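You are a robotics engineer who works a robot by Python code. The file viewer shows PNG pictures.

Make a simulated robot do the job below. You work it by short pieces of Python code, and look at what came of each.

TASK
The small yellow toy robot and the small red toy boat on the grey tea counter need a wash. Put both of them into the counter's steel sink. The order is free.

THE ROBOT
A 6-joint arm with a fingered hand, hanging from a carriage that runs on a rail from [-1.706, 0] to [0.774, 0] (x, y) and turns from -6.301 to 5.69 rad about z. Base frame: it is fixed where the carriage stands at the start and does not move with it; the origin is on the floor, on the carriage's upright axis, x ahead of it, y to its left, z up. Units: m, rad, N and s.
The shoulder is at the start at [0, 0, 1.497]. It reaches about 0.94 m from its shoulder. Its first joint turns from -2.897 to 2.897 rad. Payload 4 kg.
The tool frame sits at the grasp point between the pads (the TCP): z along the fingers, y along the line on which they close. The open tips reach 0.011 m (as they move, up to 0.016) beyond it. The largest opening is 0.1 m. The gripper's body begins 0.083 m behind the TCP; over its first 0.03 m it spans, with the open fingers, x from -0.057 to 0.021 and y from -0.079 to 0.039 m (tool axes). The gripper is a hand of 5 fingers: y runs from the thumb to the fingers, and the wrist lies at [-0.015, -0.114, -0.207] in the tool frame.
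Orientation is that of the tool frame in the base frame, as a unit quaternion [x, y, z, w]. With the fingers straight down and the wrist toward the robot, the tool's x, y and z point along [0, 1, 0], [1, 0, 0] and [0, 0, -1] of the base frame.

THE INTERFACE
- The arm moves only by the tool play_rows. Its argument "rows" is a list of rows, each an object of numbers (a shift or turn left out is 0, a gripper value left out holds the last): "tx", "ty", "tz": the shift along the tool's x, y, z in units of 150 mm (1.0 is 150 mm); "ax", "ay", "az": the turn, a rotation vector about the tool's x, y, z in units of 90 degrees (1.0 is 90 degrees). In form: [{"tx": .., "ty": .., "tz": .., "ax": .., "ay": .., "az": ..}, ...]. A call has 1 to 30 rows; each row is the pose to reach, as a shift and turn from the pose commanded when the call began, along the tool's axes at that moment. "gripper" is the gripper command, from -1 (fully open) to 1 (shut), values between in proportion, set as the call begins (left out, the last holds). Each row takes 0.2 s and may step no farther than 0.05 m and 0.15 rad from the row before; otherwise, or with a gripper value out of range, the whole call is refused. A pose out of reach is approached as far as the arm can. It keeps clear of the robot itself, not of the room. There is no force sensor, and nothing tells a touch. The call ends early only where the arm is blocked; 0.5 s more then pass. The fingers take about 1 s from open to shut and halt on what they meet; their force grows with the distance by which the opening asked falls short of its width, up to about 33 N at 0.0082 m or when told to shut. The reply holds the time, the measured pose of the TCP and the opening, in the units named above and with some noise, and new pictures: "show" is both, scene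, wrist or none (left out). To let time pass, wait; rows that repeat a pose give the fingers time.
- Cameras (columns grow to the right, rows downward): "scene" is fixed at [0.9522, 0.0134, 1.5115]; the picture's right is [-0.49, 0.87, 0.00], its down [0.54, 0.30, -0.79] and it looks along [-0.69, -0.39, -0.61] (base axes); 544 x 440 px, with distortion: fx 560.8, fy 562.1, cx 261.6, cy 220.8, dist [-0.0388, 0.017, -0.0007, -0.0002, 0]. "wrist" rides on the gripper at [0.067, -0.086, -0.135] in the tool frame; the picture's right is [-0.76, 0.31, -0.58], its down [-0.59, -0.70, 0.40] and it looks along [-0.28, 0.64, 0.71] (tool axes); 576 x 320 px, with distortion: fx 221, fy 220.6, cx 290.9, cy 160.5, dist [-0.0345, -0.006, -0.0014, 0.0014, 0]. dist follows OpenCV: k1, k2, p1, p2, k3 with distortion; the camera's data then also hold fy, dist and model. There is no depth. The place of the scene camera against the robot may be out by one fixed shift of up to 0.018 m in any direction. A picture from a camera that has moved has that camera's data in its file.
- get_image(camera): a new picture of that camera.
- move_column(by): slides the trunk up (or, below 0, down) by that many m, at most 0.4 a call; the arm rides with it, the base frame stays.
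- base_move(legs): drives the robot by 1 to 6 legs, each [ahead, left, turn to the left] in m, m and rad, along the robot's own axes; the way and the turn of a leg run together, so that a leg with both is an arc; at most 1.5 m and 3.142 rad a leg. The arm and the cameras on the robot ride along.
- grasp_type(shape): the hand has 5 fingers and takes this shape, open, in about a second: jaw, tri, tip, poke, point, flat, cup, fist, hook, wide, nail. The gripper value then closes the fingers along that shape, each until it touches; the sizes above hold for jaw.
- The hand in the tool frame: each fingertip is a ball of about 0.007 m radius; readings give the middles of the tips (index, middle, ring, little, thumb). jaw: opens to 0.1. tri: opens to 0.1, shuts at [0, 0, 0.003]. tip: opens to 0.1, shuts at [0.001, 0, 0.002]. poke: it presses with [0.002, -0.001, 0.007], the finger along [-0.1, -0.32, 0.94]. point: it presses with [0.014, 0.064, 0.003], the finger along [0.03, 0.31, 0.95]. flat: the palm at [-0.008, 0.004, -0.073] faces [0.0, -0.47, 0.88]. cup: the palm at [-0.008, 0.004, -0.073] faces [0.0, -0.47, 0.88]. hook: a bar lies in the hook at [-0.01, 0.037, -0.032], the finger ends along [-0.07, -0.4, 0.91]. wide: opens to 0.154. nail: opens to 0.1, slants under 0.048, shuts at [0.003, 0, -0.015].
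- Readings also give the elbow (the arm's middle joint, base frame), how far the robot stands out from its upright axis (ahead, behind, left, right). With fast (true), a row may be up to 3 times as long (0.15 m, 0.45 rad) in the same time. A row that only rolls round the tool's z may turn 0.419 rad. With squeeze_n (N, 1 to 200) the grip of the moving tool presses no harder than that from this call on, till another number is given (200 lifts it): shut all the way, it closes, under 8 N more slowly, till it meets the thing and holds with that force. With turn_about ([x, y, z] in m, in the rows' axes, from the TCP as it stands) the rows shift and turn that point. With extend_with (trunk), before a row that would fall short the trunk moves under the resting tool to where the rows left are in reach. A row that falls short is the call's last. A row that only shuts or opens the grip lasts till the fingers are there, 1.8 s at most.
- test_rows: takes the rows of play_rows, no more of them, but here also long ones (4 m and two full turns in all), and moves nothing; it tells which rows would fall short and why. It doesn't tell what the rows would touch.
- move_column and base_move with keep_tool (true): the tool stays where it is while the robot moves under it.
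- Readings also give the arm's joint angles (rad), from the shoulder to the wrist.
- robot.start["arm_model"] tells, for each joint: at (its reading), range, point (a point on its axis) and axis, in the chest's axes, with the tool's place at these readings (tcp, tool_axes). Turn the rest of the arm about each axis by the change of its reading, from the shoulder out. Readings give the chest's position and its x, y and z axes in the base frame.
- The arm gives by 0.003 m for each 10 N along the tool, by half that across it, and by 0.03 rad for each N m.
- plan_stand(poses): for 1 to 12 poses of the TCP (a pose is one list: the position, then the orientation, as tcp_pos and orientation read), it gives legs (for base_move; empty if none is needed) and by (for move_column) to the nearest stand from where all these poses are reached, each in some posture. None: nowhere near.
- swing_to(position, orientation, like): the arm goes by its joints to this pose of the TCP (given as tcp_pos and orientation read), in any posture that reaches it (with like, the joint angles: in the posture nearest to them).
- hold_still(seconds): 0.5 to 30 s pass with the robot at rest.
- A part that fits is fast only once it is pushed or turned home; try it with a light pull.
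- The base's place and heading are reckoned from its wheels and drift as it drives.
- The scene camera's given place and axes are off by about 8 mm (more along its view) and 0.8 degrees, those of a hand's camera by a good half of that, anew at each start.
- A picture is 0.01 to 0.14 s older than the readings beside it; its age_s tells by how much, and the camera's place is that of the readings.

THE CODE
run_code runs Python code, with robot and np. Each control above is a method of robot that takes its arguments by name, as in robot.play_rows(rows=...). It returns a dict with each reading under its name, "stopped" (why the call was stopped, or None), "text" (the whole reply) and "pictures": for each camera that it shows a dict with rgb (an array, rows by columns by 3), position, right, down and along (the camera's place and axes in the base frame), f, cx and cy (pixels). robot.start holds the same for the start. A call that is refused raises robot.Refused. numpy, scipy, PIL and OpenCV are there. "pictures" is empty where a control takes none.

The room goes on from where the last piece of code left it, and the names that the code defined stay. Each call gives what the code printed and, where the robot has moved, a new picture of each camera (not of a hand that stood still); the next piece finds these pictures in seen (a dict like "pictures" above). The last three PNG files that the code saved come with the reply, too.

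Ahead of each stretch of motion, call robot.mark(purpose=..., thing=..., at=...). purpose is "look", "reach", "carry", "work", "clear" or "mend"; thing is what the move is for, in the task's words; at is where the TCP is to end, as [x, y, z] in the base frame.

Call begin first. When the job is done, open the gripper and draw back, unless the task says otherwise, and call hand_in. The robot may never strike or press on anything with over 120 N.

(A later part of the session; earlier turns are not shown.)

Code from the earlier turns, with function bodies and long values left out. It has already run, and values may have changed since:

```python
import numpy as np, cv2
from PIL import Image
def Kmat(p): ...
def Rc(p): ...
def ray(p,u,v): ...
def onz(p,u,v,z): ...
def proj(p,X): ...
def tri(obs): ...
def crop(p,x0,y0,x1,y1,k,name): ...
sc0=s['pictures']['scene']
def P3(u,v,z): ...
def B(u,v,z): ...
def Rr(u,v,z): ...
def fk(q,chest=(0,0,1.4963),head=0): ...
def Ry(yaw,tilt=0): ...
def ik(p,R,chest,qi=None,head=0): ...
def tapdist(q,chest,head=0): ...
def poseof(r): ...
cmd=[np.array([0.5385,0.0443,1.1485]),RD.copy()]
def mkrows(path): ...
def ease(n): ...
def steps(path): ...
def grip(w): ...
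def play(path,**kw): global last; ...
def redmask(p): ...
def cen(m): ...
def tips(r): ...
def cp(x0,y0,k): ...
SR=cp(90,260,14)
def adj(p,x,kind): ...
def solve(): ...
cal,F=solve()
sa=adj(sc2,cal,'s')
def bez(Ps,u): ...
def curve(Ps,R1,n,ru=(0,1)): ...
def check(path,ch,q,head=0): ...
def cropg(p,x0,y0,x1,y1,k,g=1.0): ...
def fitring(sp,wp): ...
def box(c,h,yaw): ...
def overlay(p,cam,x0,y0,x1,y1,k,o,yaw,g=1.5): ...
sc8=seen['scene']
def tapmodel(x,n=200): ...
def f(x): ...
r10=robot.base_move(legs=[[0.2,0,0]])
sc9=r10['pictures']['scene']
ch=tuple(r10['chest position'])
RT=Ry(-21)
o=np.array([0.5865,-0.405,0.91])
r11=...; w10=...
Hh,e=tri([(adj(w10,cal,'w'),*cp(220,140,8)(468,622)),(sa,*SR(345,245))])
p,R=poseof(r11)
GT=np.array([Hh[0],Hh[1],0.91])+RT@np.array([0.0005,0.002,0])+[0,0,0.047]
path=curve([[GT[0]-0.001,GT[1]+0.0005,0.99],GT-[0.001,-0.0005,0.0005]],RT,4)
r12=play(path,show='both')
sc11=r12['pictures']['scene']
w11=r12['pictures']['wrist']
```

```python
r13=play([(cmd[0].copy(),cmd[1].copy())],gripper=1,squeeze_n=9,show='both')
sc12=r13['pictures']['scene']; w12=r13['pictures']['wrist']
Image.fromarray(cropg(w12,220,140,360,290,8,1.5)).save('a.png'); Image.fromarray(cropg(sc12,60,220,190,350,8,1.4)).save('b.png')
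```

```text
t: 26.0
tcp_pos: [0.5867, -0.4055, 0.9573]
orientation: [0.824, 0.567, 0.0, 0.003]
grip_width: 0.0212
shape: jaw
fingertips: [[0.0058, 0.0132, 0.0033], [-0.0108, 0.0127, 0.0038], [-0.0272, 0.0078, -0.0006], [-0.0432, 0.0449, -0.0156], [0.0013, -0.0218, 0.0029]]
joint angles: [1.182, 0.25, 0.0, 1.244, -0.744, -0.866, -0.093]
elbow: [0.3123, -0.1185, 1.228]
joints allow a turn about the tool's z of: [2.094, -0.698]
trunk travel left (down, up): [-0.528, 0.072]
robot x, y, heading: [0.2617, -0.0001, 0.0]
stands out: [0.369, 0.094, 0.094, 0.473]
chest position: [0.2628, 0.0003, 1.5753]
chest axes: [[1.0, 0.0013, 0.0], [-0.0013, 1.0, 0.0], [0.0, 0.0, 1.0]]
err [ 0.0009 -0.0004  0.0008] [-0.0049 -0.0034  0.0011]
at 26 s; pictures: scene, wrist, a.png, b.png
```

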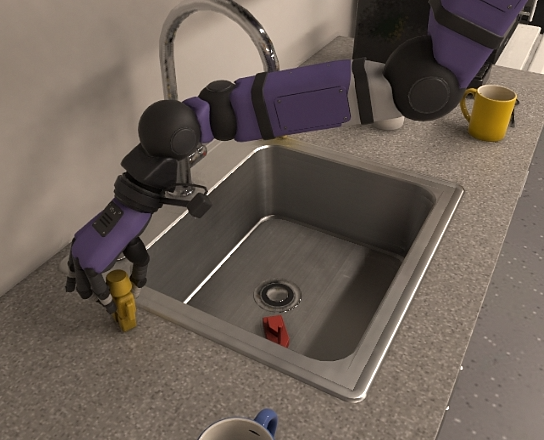

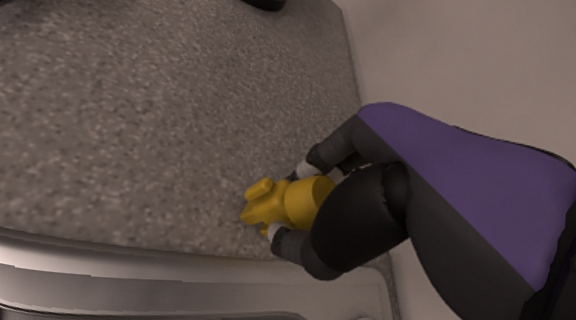

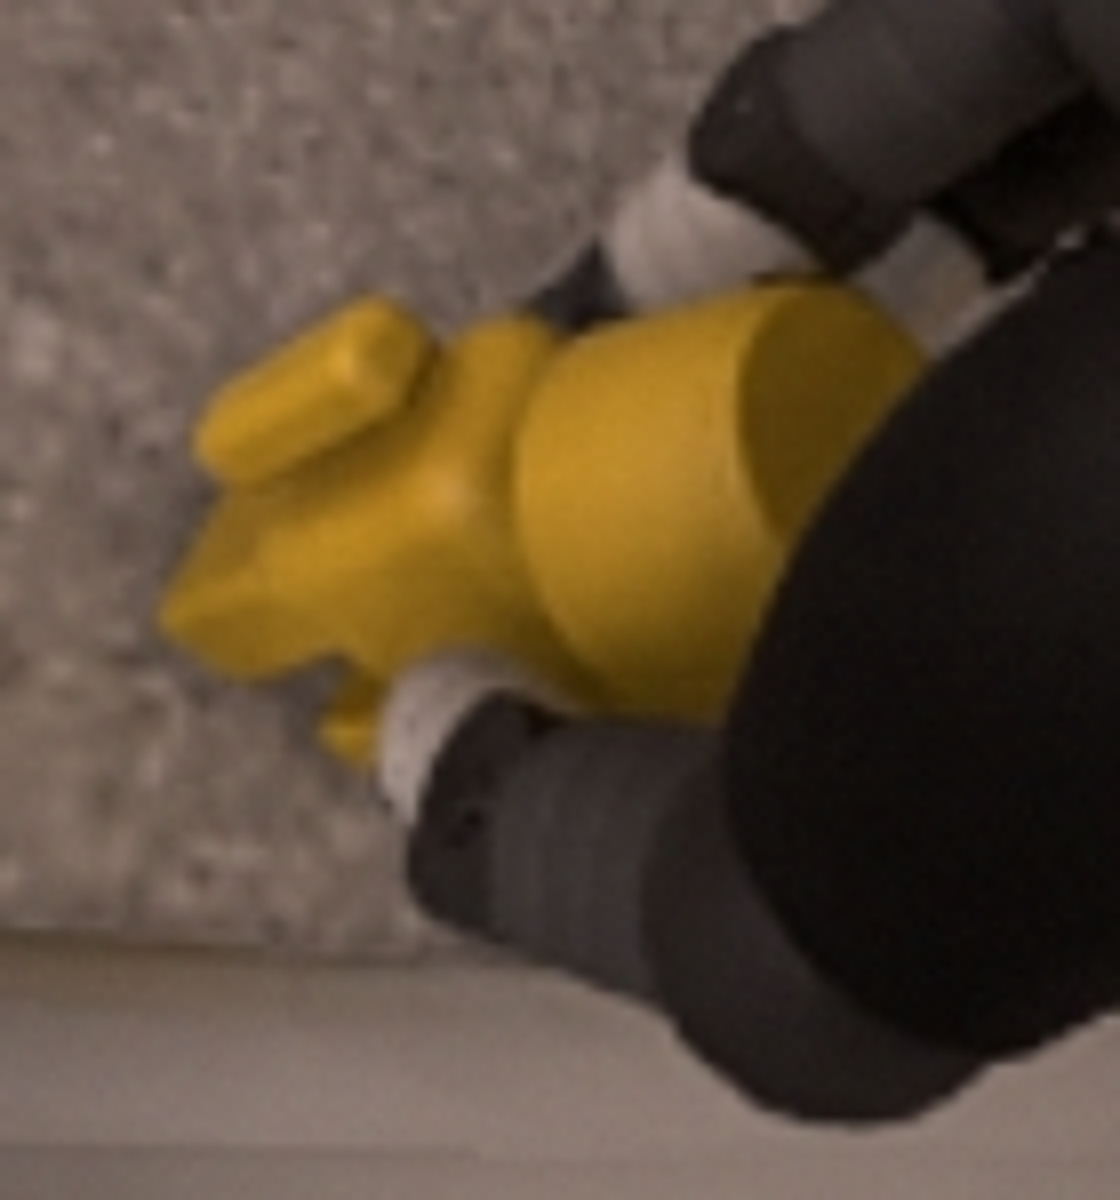

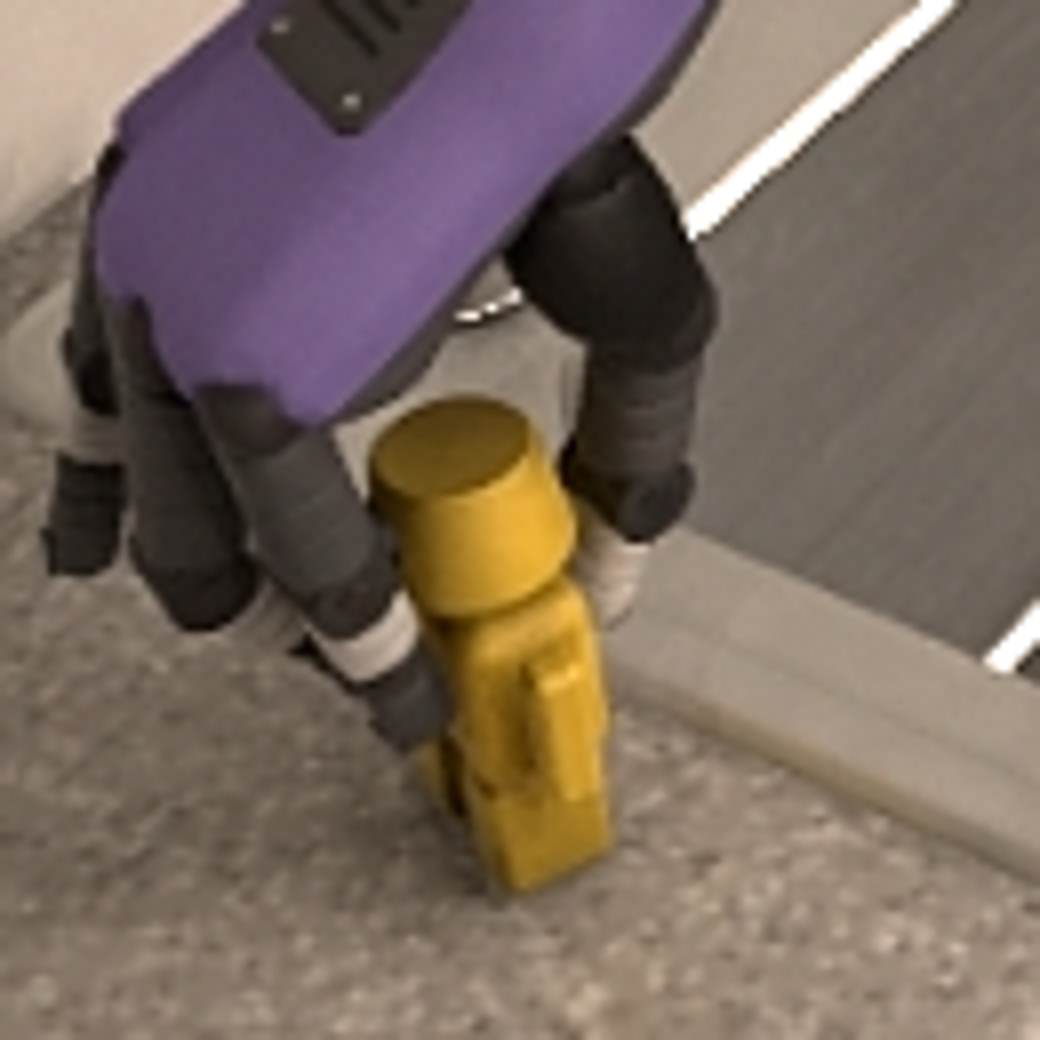

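```python
PT_=np.array([0.42,-0.378,0.7885]); g0=cmd[0].copy()
base=curve([[g0[0],g0[1],1.06],[0.51,-0.385,1.03],[0.425,-0.378,1.07],[0.42,-0.378,0.95],PT_],RT,19)
yaws=np.interp(np.arange(1,20),[0,1,2,3,4,9,10,11,12,19],[-21,-21.3,-23,-27.5,-34.5,-69,-73,-74.6,-75,-75])
path=[(p,Ry(y)) for (p,_),y in zip(base,yaws)]
check(path,ch,np.array(r13['joint angles']))
```

```text
[ 0.5856 -0.4051  0.9659] yaw -21 e 0.0000 [ 1.19  0.24  1.28 -0.77 -0.89 -0.05] tap 0.101
[ 0.5841 -0.4047  0.9788] yaw -23 e 0.0000 [ 1.19  0.23  1.34 -0.79 -0.93  0.  ] tap 0.102
[ 0.5798 -0.4036  0.9946] yaw -28 e 0.0000 [ 1.18  0.2   1.44 -0.76 -0.97  0.08] tap 0.106
[ 0.5699 -0.4014  1.0113] yaw -34 e 0.0000 [ 1.16  0.14  1.57 -0.68 -1.04  0.14] tap 0.112
[ 0.5525 -0.3977  1.0249] yaw -41 e 0.0000 [ 1.16  0.08  1.68 -0.58 -1.09  0.17] tap 0.115
[ 0.5291 -0.3932  1.0322] yaw -48 e 0.0000 [ 1.15  0.02  1.78 -0.44 -1.13  0.16] tap 0.121
[ 0.5026 -0.3886  1.0319] yaw -55 e 0.0000 [ 1.14 -0.05  1.85 -0.25 -1.14  0.09] tap 0.131
[ 0.4762 -0.3846  1.0223] yaw -62 e 0.0000 [ 1.11 -0.11  1.87 -0.04 -1.12  0.01] tap 0.132
[ 0.4546 -0.3817  1.003 ] yaw -69 e 0.0000 [ 1.08 -0.15  1.85  0.15 -1.06 -0.03] tap 0.123
[ 0.44   -0.3799  0.9773] yaw -73 e 0.0000 [ 1.08 -0.16  1.79  0.21 -0.98 -0.02] tap 0.116
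[ 0.4312 -0.379   0.9493] yaw -75 e 0.0000 [ 1.09 -0.17  1.71  0.2  -0.9   0.01] tap 0.110
[ 0.426  -0.3785  0.9213] yaw -75 e 0.0000 [ 1.11 -0.16  1.62  0.17 -0.81  0.03] tap 0.106
[ 0.423  -0.3782  0.8945] yaw -75 e 0.0000 [ 1.13 -0.15  1.52  0.14 -0.73  0.05] tap 0.107
[ 0.4214 -0.3781  0.8695] yaw -75 e 0.0000 [ 1.14 -0.12  1.42  0.13 -0.65  0.06] tap 0.111
[ 0.4206 -0.378   0.847 ] yaw -75 e 0.0000 [ 1.14 -0.1   1.31  0.12 -0.57  0.07] tap 0.118
[ 0.4202 -0.378   0.8274] yaw -75 e 0.0000 [ 1.15 -0.07  1.22  0.11 -0.51  0.08] tap 0.128
[ 0.4201 -0.378   0.8109] yaw -75 e 0.0000 [ 1.15 -0.04  1.13  0.11 -0.45  0.08] tap 0.137
[ 0.42   -0.378   0.7979] yaw -75 e 0.0000 [ 1.15 -0.01  1.05  0.1  -0.39  0.09] tap 0.144
[ 0.42   -0.378   0.7885] yaw -75 e 0.0000 [ 1.15  0.01  0.99  0.1  -0.35  0.09] tap 0.149
(np.float64(0.029581446490826613), 0.122173047639603)
every row is in reach
fingertips at the last pose, as now bent (base frame): [[0.43, -0.391, 0.786], [0.414, -0.395, 0.785], [0.397, -0.394, 0.789], [0.391, -0.434, 0.805], [0.416, -0.358, 0.786]]
at 26 s; pictures: scene, wrist
```

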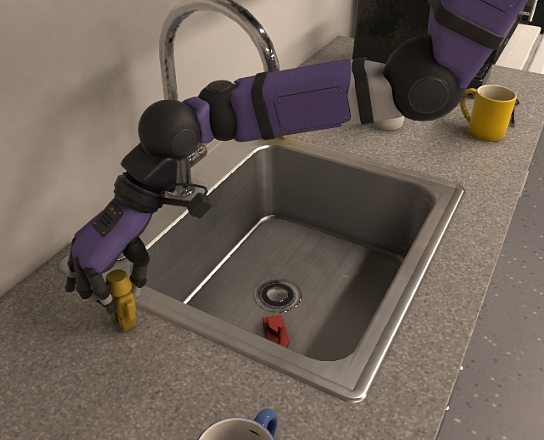

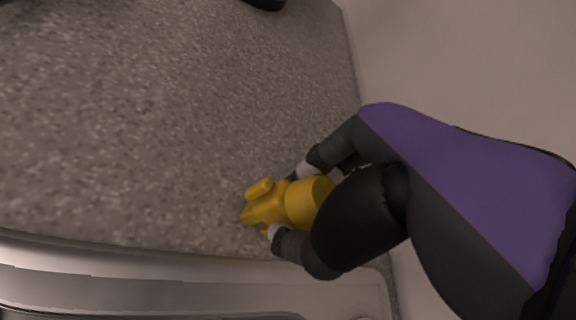

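```python
robot.mark(purpose='carry',thing='small yellow toy robot',at=PT_.tolist())
r14=play(path,show='both')
sc13=r14['pictures']['scene']; w13=r14['pictures']['wrist']
Image.fromarray(np.hstack([cropg(w12,210,150,340,290,6,1.5),cropg(w13,210,150,340,290,6,1.9)])).save('a.png'); Image.fromarray(cropg(sc13,150,200,340,360,7,1.4)).save('b.png')
```

```text
t: 30.3
tcp_pos: [0.422, -0.3785, 0.7889]
orientation: [0.991, 0.132, 0.002, 0.001]
grip_width: 0.0211
shape: jaw
fingertips: [[0.0058, 0.0132, 0.0033], [-0.0119, 0.0121, 0.0031], [-0.0275, 0.0067, -0.0003], [-0.0436, 0.0531, -0.0213], [0.0013, -0.0218, 0.0029]]
joint angles: [1.147, 0.009, 0.0, 0.991, 0.099, -0.356, 0.094]
elbow: [0.2802, -0.0375, 1.2044]
joints allow a turn about the tool's z of: [0.873, -1.047]
trunk travel left (down, up): [-0.528, 0.072]
robot x, y, heading: [0.2617, -0.0001, 0.0]
stands out: [0.284, 0.094, 0.094, 0.451]
chest position: [0.2628, 0.0004, 1.5753]
chest axes: [[1.0, 0.0013, -0.0001], [-0.0013, 1.0, 0.0001], [0.0001, -0.0001, 1.0]]
err [ 0.002  -0.0005  0.0004] [-0.0015 -0.0042  0.003 ]
at 30 s; pictures: scene, wrist, a.png, b.png
```

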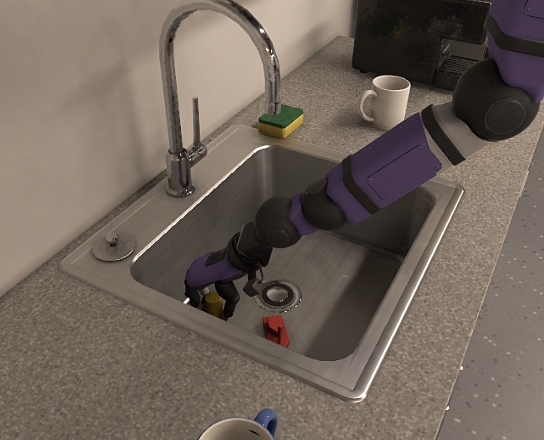

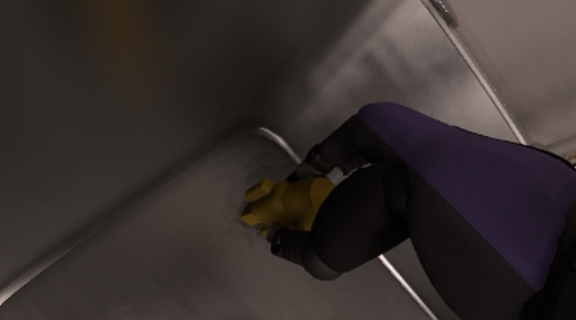

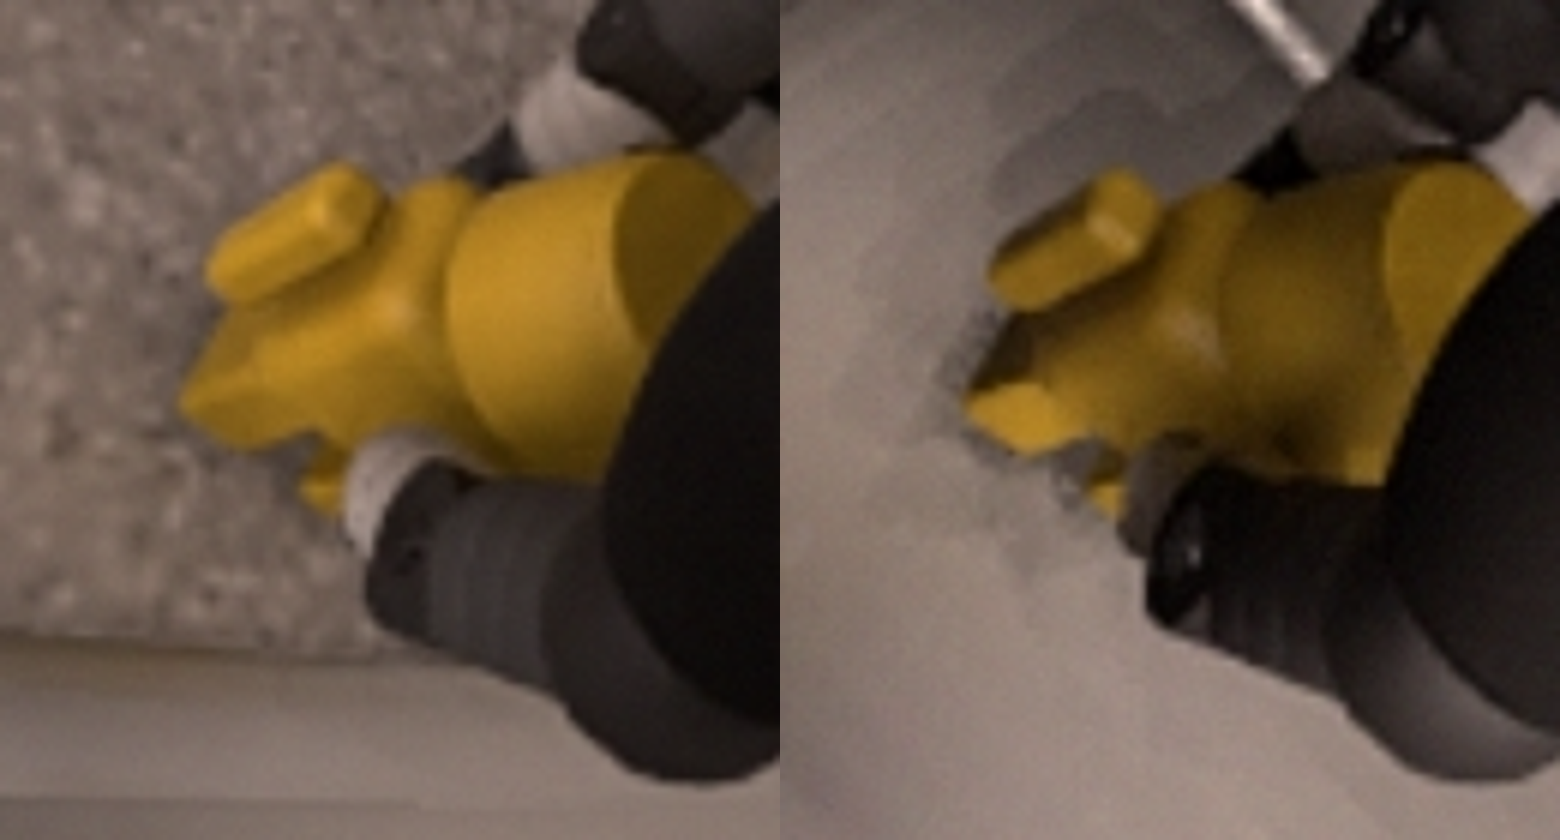

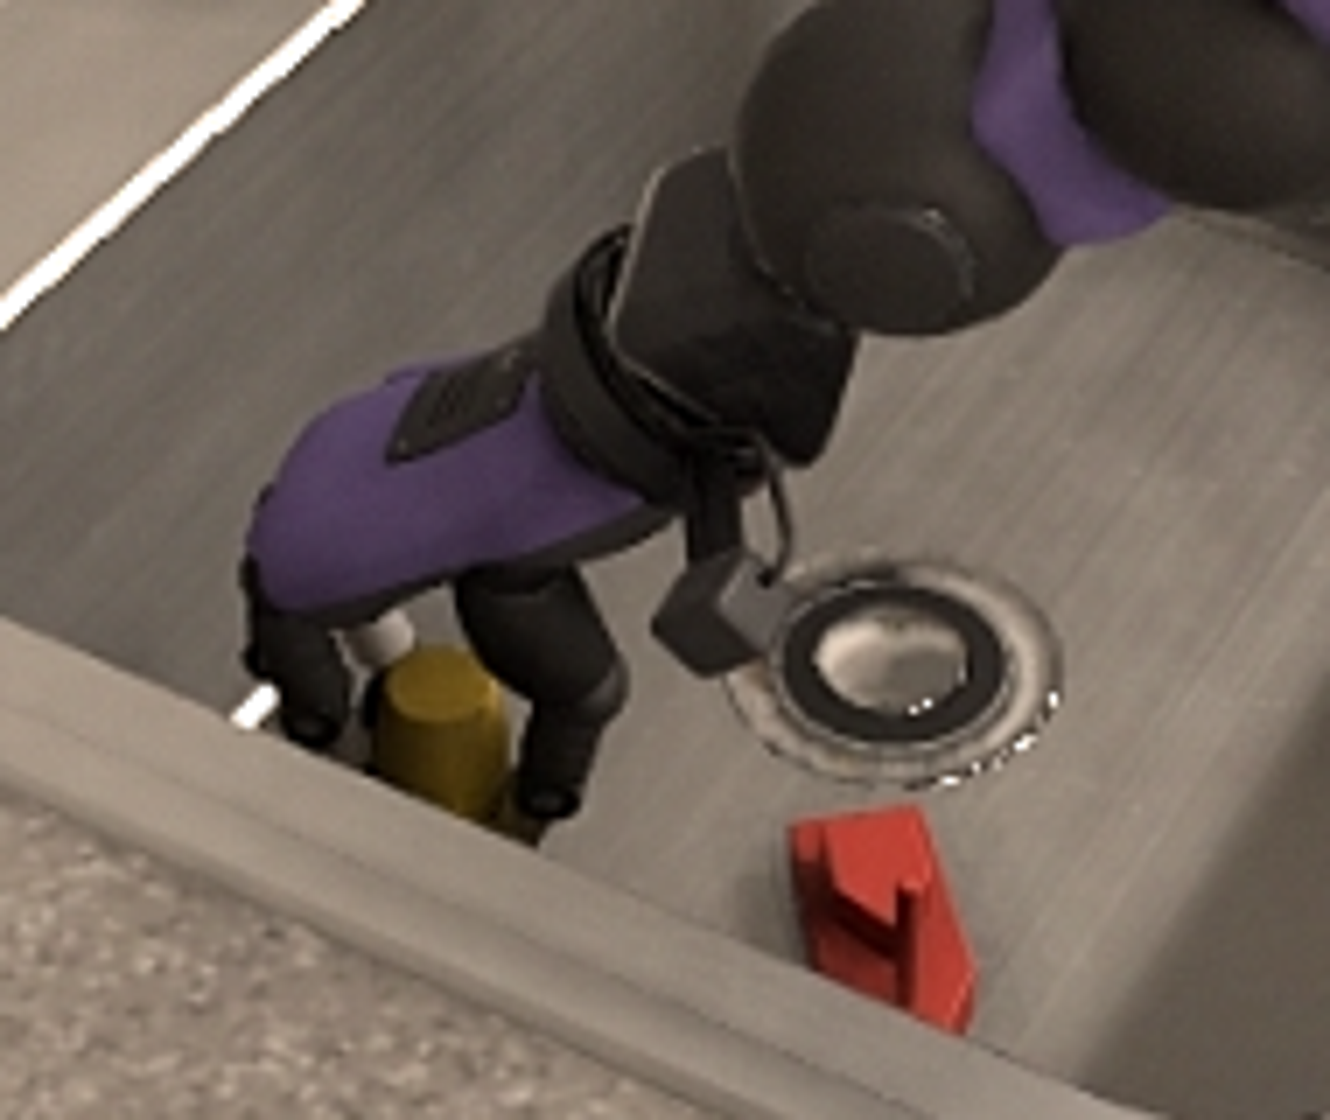

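```python
E=np.array([0.44,-0.33,1.03])
robot.mark(purpose='clear',thing='small yellow toy robot',at=E.tolist())
r15=play([(cmd[0].copy(),cmd[1].copy())],gripper=grip(0.066))
path=curve([[0.42,-0.378,0.92],[0.422,-0.375,0.98],E],Ry(-72),9,ru=(0.4,1))
check(path,ch,np.array(r15['joint angles']))
if r15['grip_width']>0.055:
    r16=play(path,show='both')
```

```text
t: 31.6
tcp_pos: [0.422, -0.3788, 0.7893]
orientation: [0.991, 0.132, 0.002, 0.001]
grip_width: 0.0647
shape: jaw
fingertips: [[0.0066, 0.0378, 0.0045], [-0.0109, 0.0404, 0.0039], [-0.0261, 0.0402, 0.0011], [-0.0436, 0.0531, -0.0213], [0.0008, -0.041, 0.0033]]
joint angles: [1.147, 0.009, 0.0, 0.993, 0.099, -0.358, 0.094]
elbow: [0.2802, -0.0375, 1.2044]
joints allow a turn about the tool's z of: [0.873, -1.047]
trunk travel left (down, up): [-0.528, 0.072]
robot x, y, heading: [0.2617, -0.0001, 0.0]
stands out: [0.284, 0.094, 0.094, 0.452]
chest position: [0.2629, 0.0003, 1.5753]
chest axes: [[1.0, 0.0013, 0.0], [-0.0013, 1.0, 0.0], [0.0, 0.0, 1.0]]
err [ 0.002  -0.0008  0.0008] [-0.0015 -0.0042  0.003 ]
[ 0.42   -0.378   0.8033] yaw -75 e 0.0000 [ 1.15 -0.03  1.08  0.11 -0.42  0.09] tap 0.141
[ 0.4201 -0.3779  0.8275] yaw -75 e 0.0000 [ 1.15 -0.07  1.22  0.11 -0.51  0.08] tap 0.128
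[ 0.4204 -0.3773  0.8593] yaw -75 e 0.0000 [ 1.14 -0.12  1.37  0.12 -0.62  0.06] tap 0.114
[ 0.4211 -0.3757  0.8961] yaw -75 e 0.0000 [ 1.13 -0.16  1.53  0.14 -0.73  0.05] tap 0.107
[ 0.4229 -0.3718  0.9343] yaw -74 e 0.0000 [ 1.12 -0.19  1.68  0.16 -0.85  0.02] tap 0.104
[ 0.4262 -0.3638  0.97  ] yaw -73 e 0.0000 [ 1.1  -0.22  1.82  0.19 -0.95 -0.01] tap 0.108
[ 0.4312 -0.3519  0.999 ] yaw -72 e 0.0000 [ 1.05 -0.24  1.93  0.26 -1.04 -0.05] tap 0.115
[ 0.4363 -0.3392  1.0189] yaw -72 e 0.0000 [ 0.98 -0.26  2.    0.36 -1.09 -0.1 ] tap 0.125
[ 0.44 -0.33  1.03] yaw -72 e 0.0000 [ 0.92 -0.27  2.05  0.47 -1.12 -0.15] tap 0.133
(np.float64(0.038495672753847535), 0.018042908456236455)
every row is in reach
fingertips at the last pose, as now bent (base frame): [[0.458, -0.366, 1.026], [0.443, -0.372, 1.026], [0.427, -0.377, 1.029], [0.416, -0.394, 1.051], [0.428, -0.292, 1.027]]
t: 33.9
tcp_pos: [0.4402, -0.3309, 1.0297]
orientation: [0.988, 0.156, 0.001, 0.001]
grip_width: 0.0663
shape: jaw
fingertips: [[0.0052, 0.0409, 0.0043], [-0.0109, 0.0404, 0.0039], [-0.0272, 0.0398, 0.0], [-0.0427, 0.042, -0.0153], [0.0008, -0.041, 0.0033]]
joint angles: [0.92, -0.269, 0.0, 2.047, 0.464, -1.112, -0.15]
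elbow: [0.2249, 0.0483, 1.2086]
joints allow a turn about the tool's z of: [0.0, 0.0]
trunk travel left (down, up): [-0.528, 0.072]
robot x, y, heading: [0.2616, -0.0001, 0.0]
stands out: [0.284, 0.111, 0.125, 0.4]
chest position: [0.2628, 0.0003, 1.5753]
chest axes: [[1.0, 0.0013, 0.0], [-0.0013, 1.0, 0.0], [0.0, 0.0, 1.0]]
err [ 0.0002 -0.0009 -0.0003] [-0.0017 -0.0023 -0.001 ]
at 34 s; pictures: scene, wrist
```

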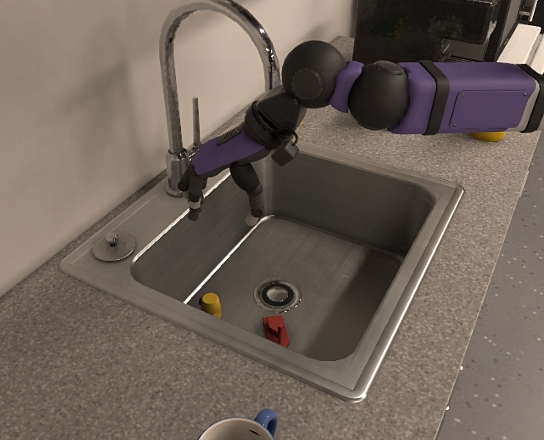

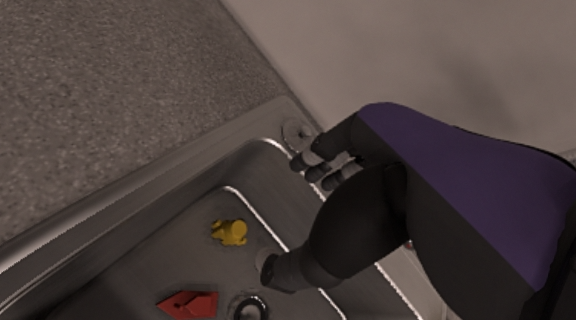

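```python
g=robot.get_image(camera='scene')['pictures']['scene']
a=sc0['rgb'].astype(float); b=g['rgb'].astype(float); b*=np.median(a)/np.median(b)
Image.fromarray(np.hstack([sc0['rgb'],g['rgb'],np.clip(abs(a-b)*3,0,255).astype(np.uint8)])).save('a.png')
print(cen(redmask(sc8)),cen(redmask(g)))
Image.fromarray(cropg(seen['wrist'],140,190,290,320,8,1.6)).save('b.png')
```

```text
(array([275.9907, 329.8454]), array([263, 315,  26,  32, 537], dtype=int32)) (array([275.9963, 329.7071]), array([263, 315,  26,  32, 536], dtype=int32))
at 34 s; pictures: a.png, b.png
```

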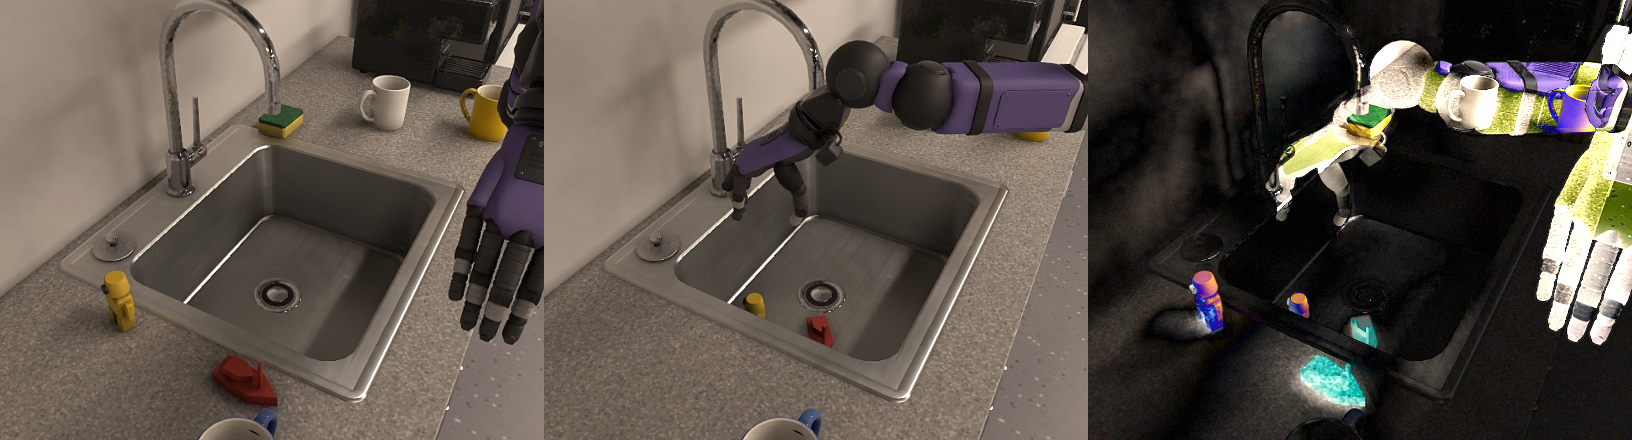

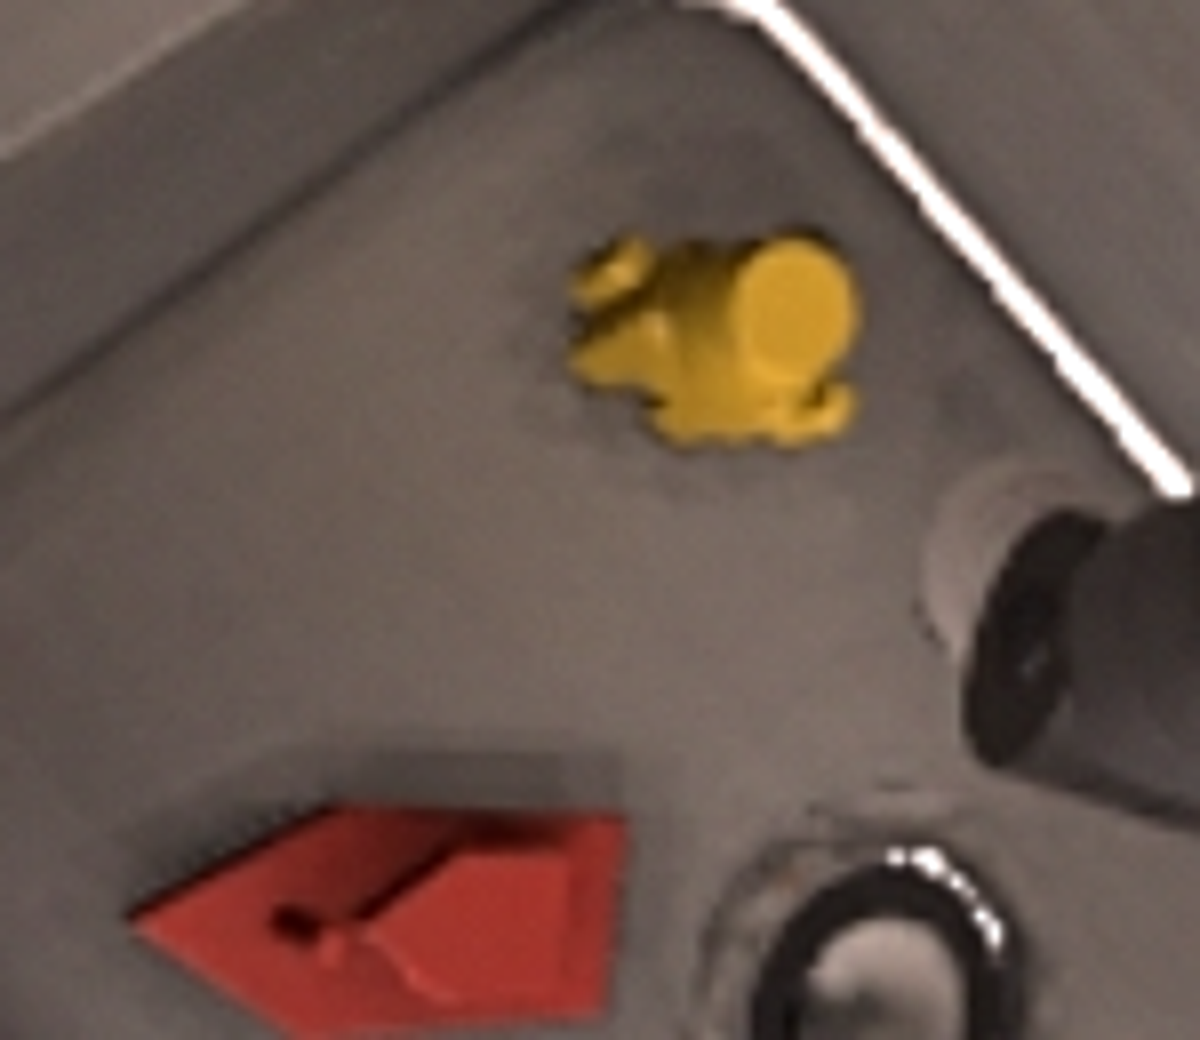

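Request:
hand_in()

```text
Handed in.
```

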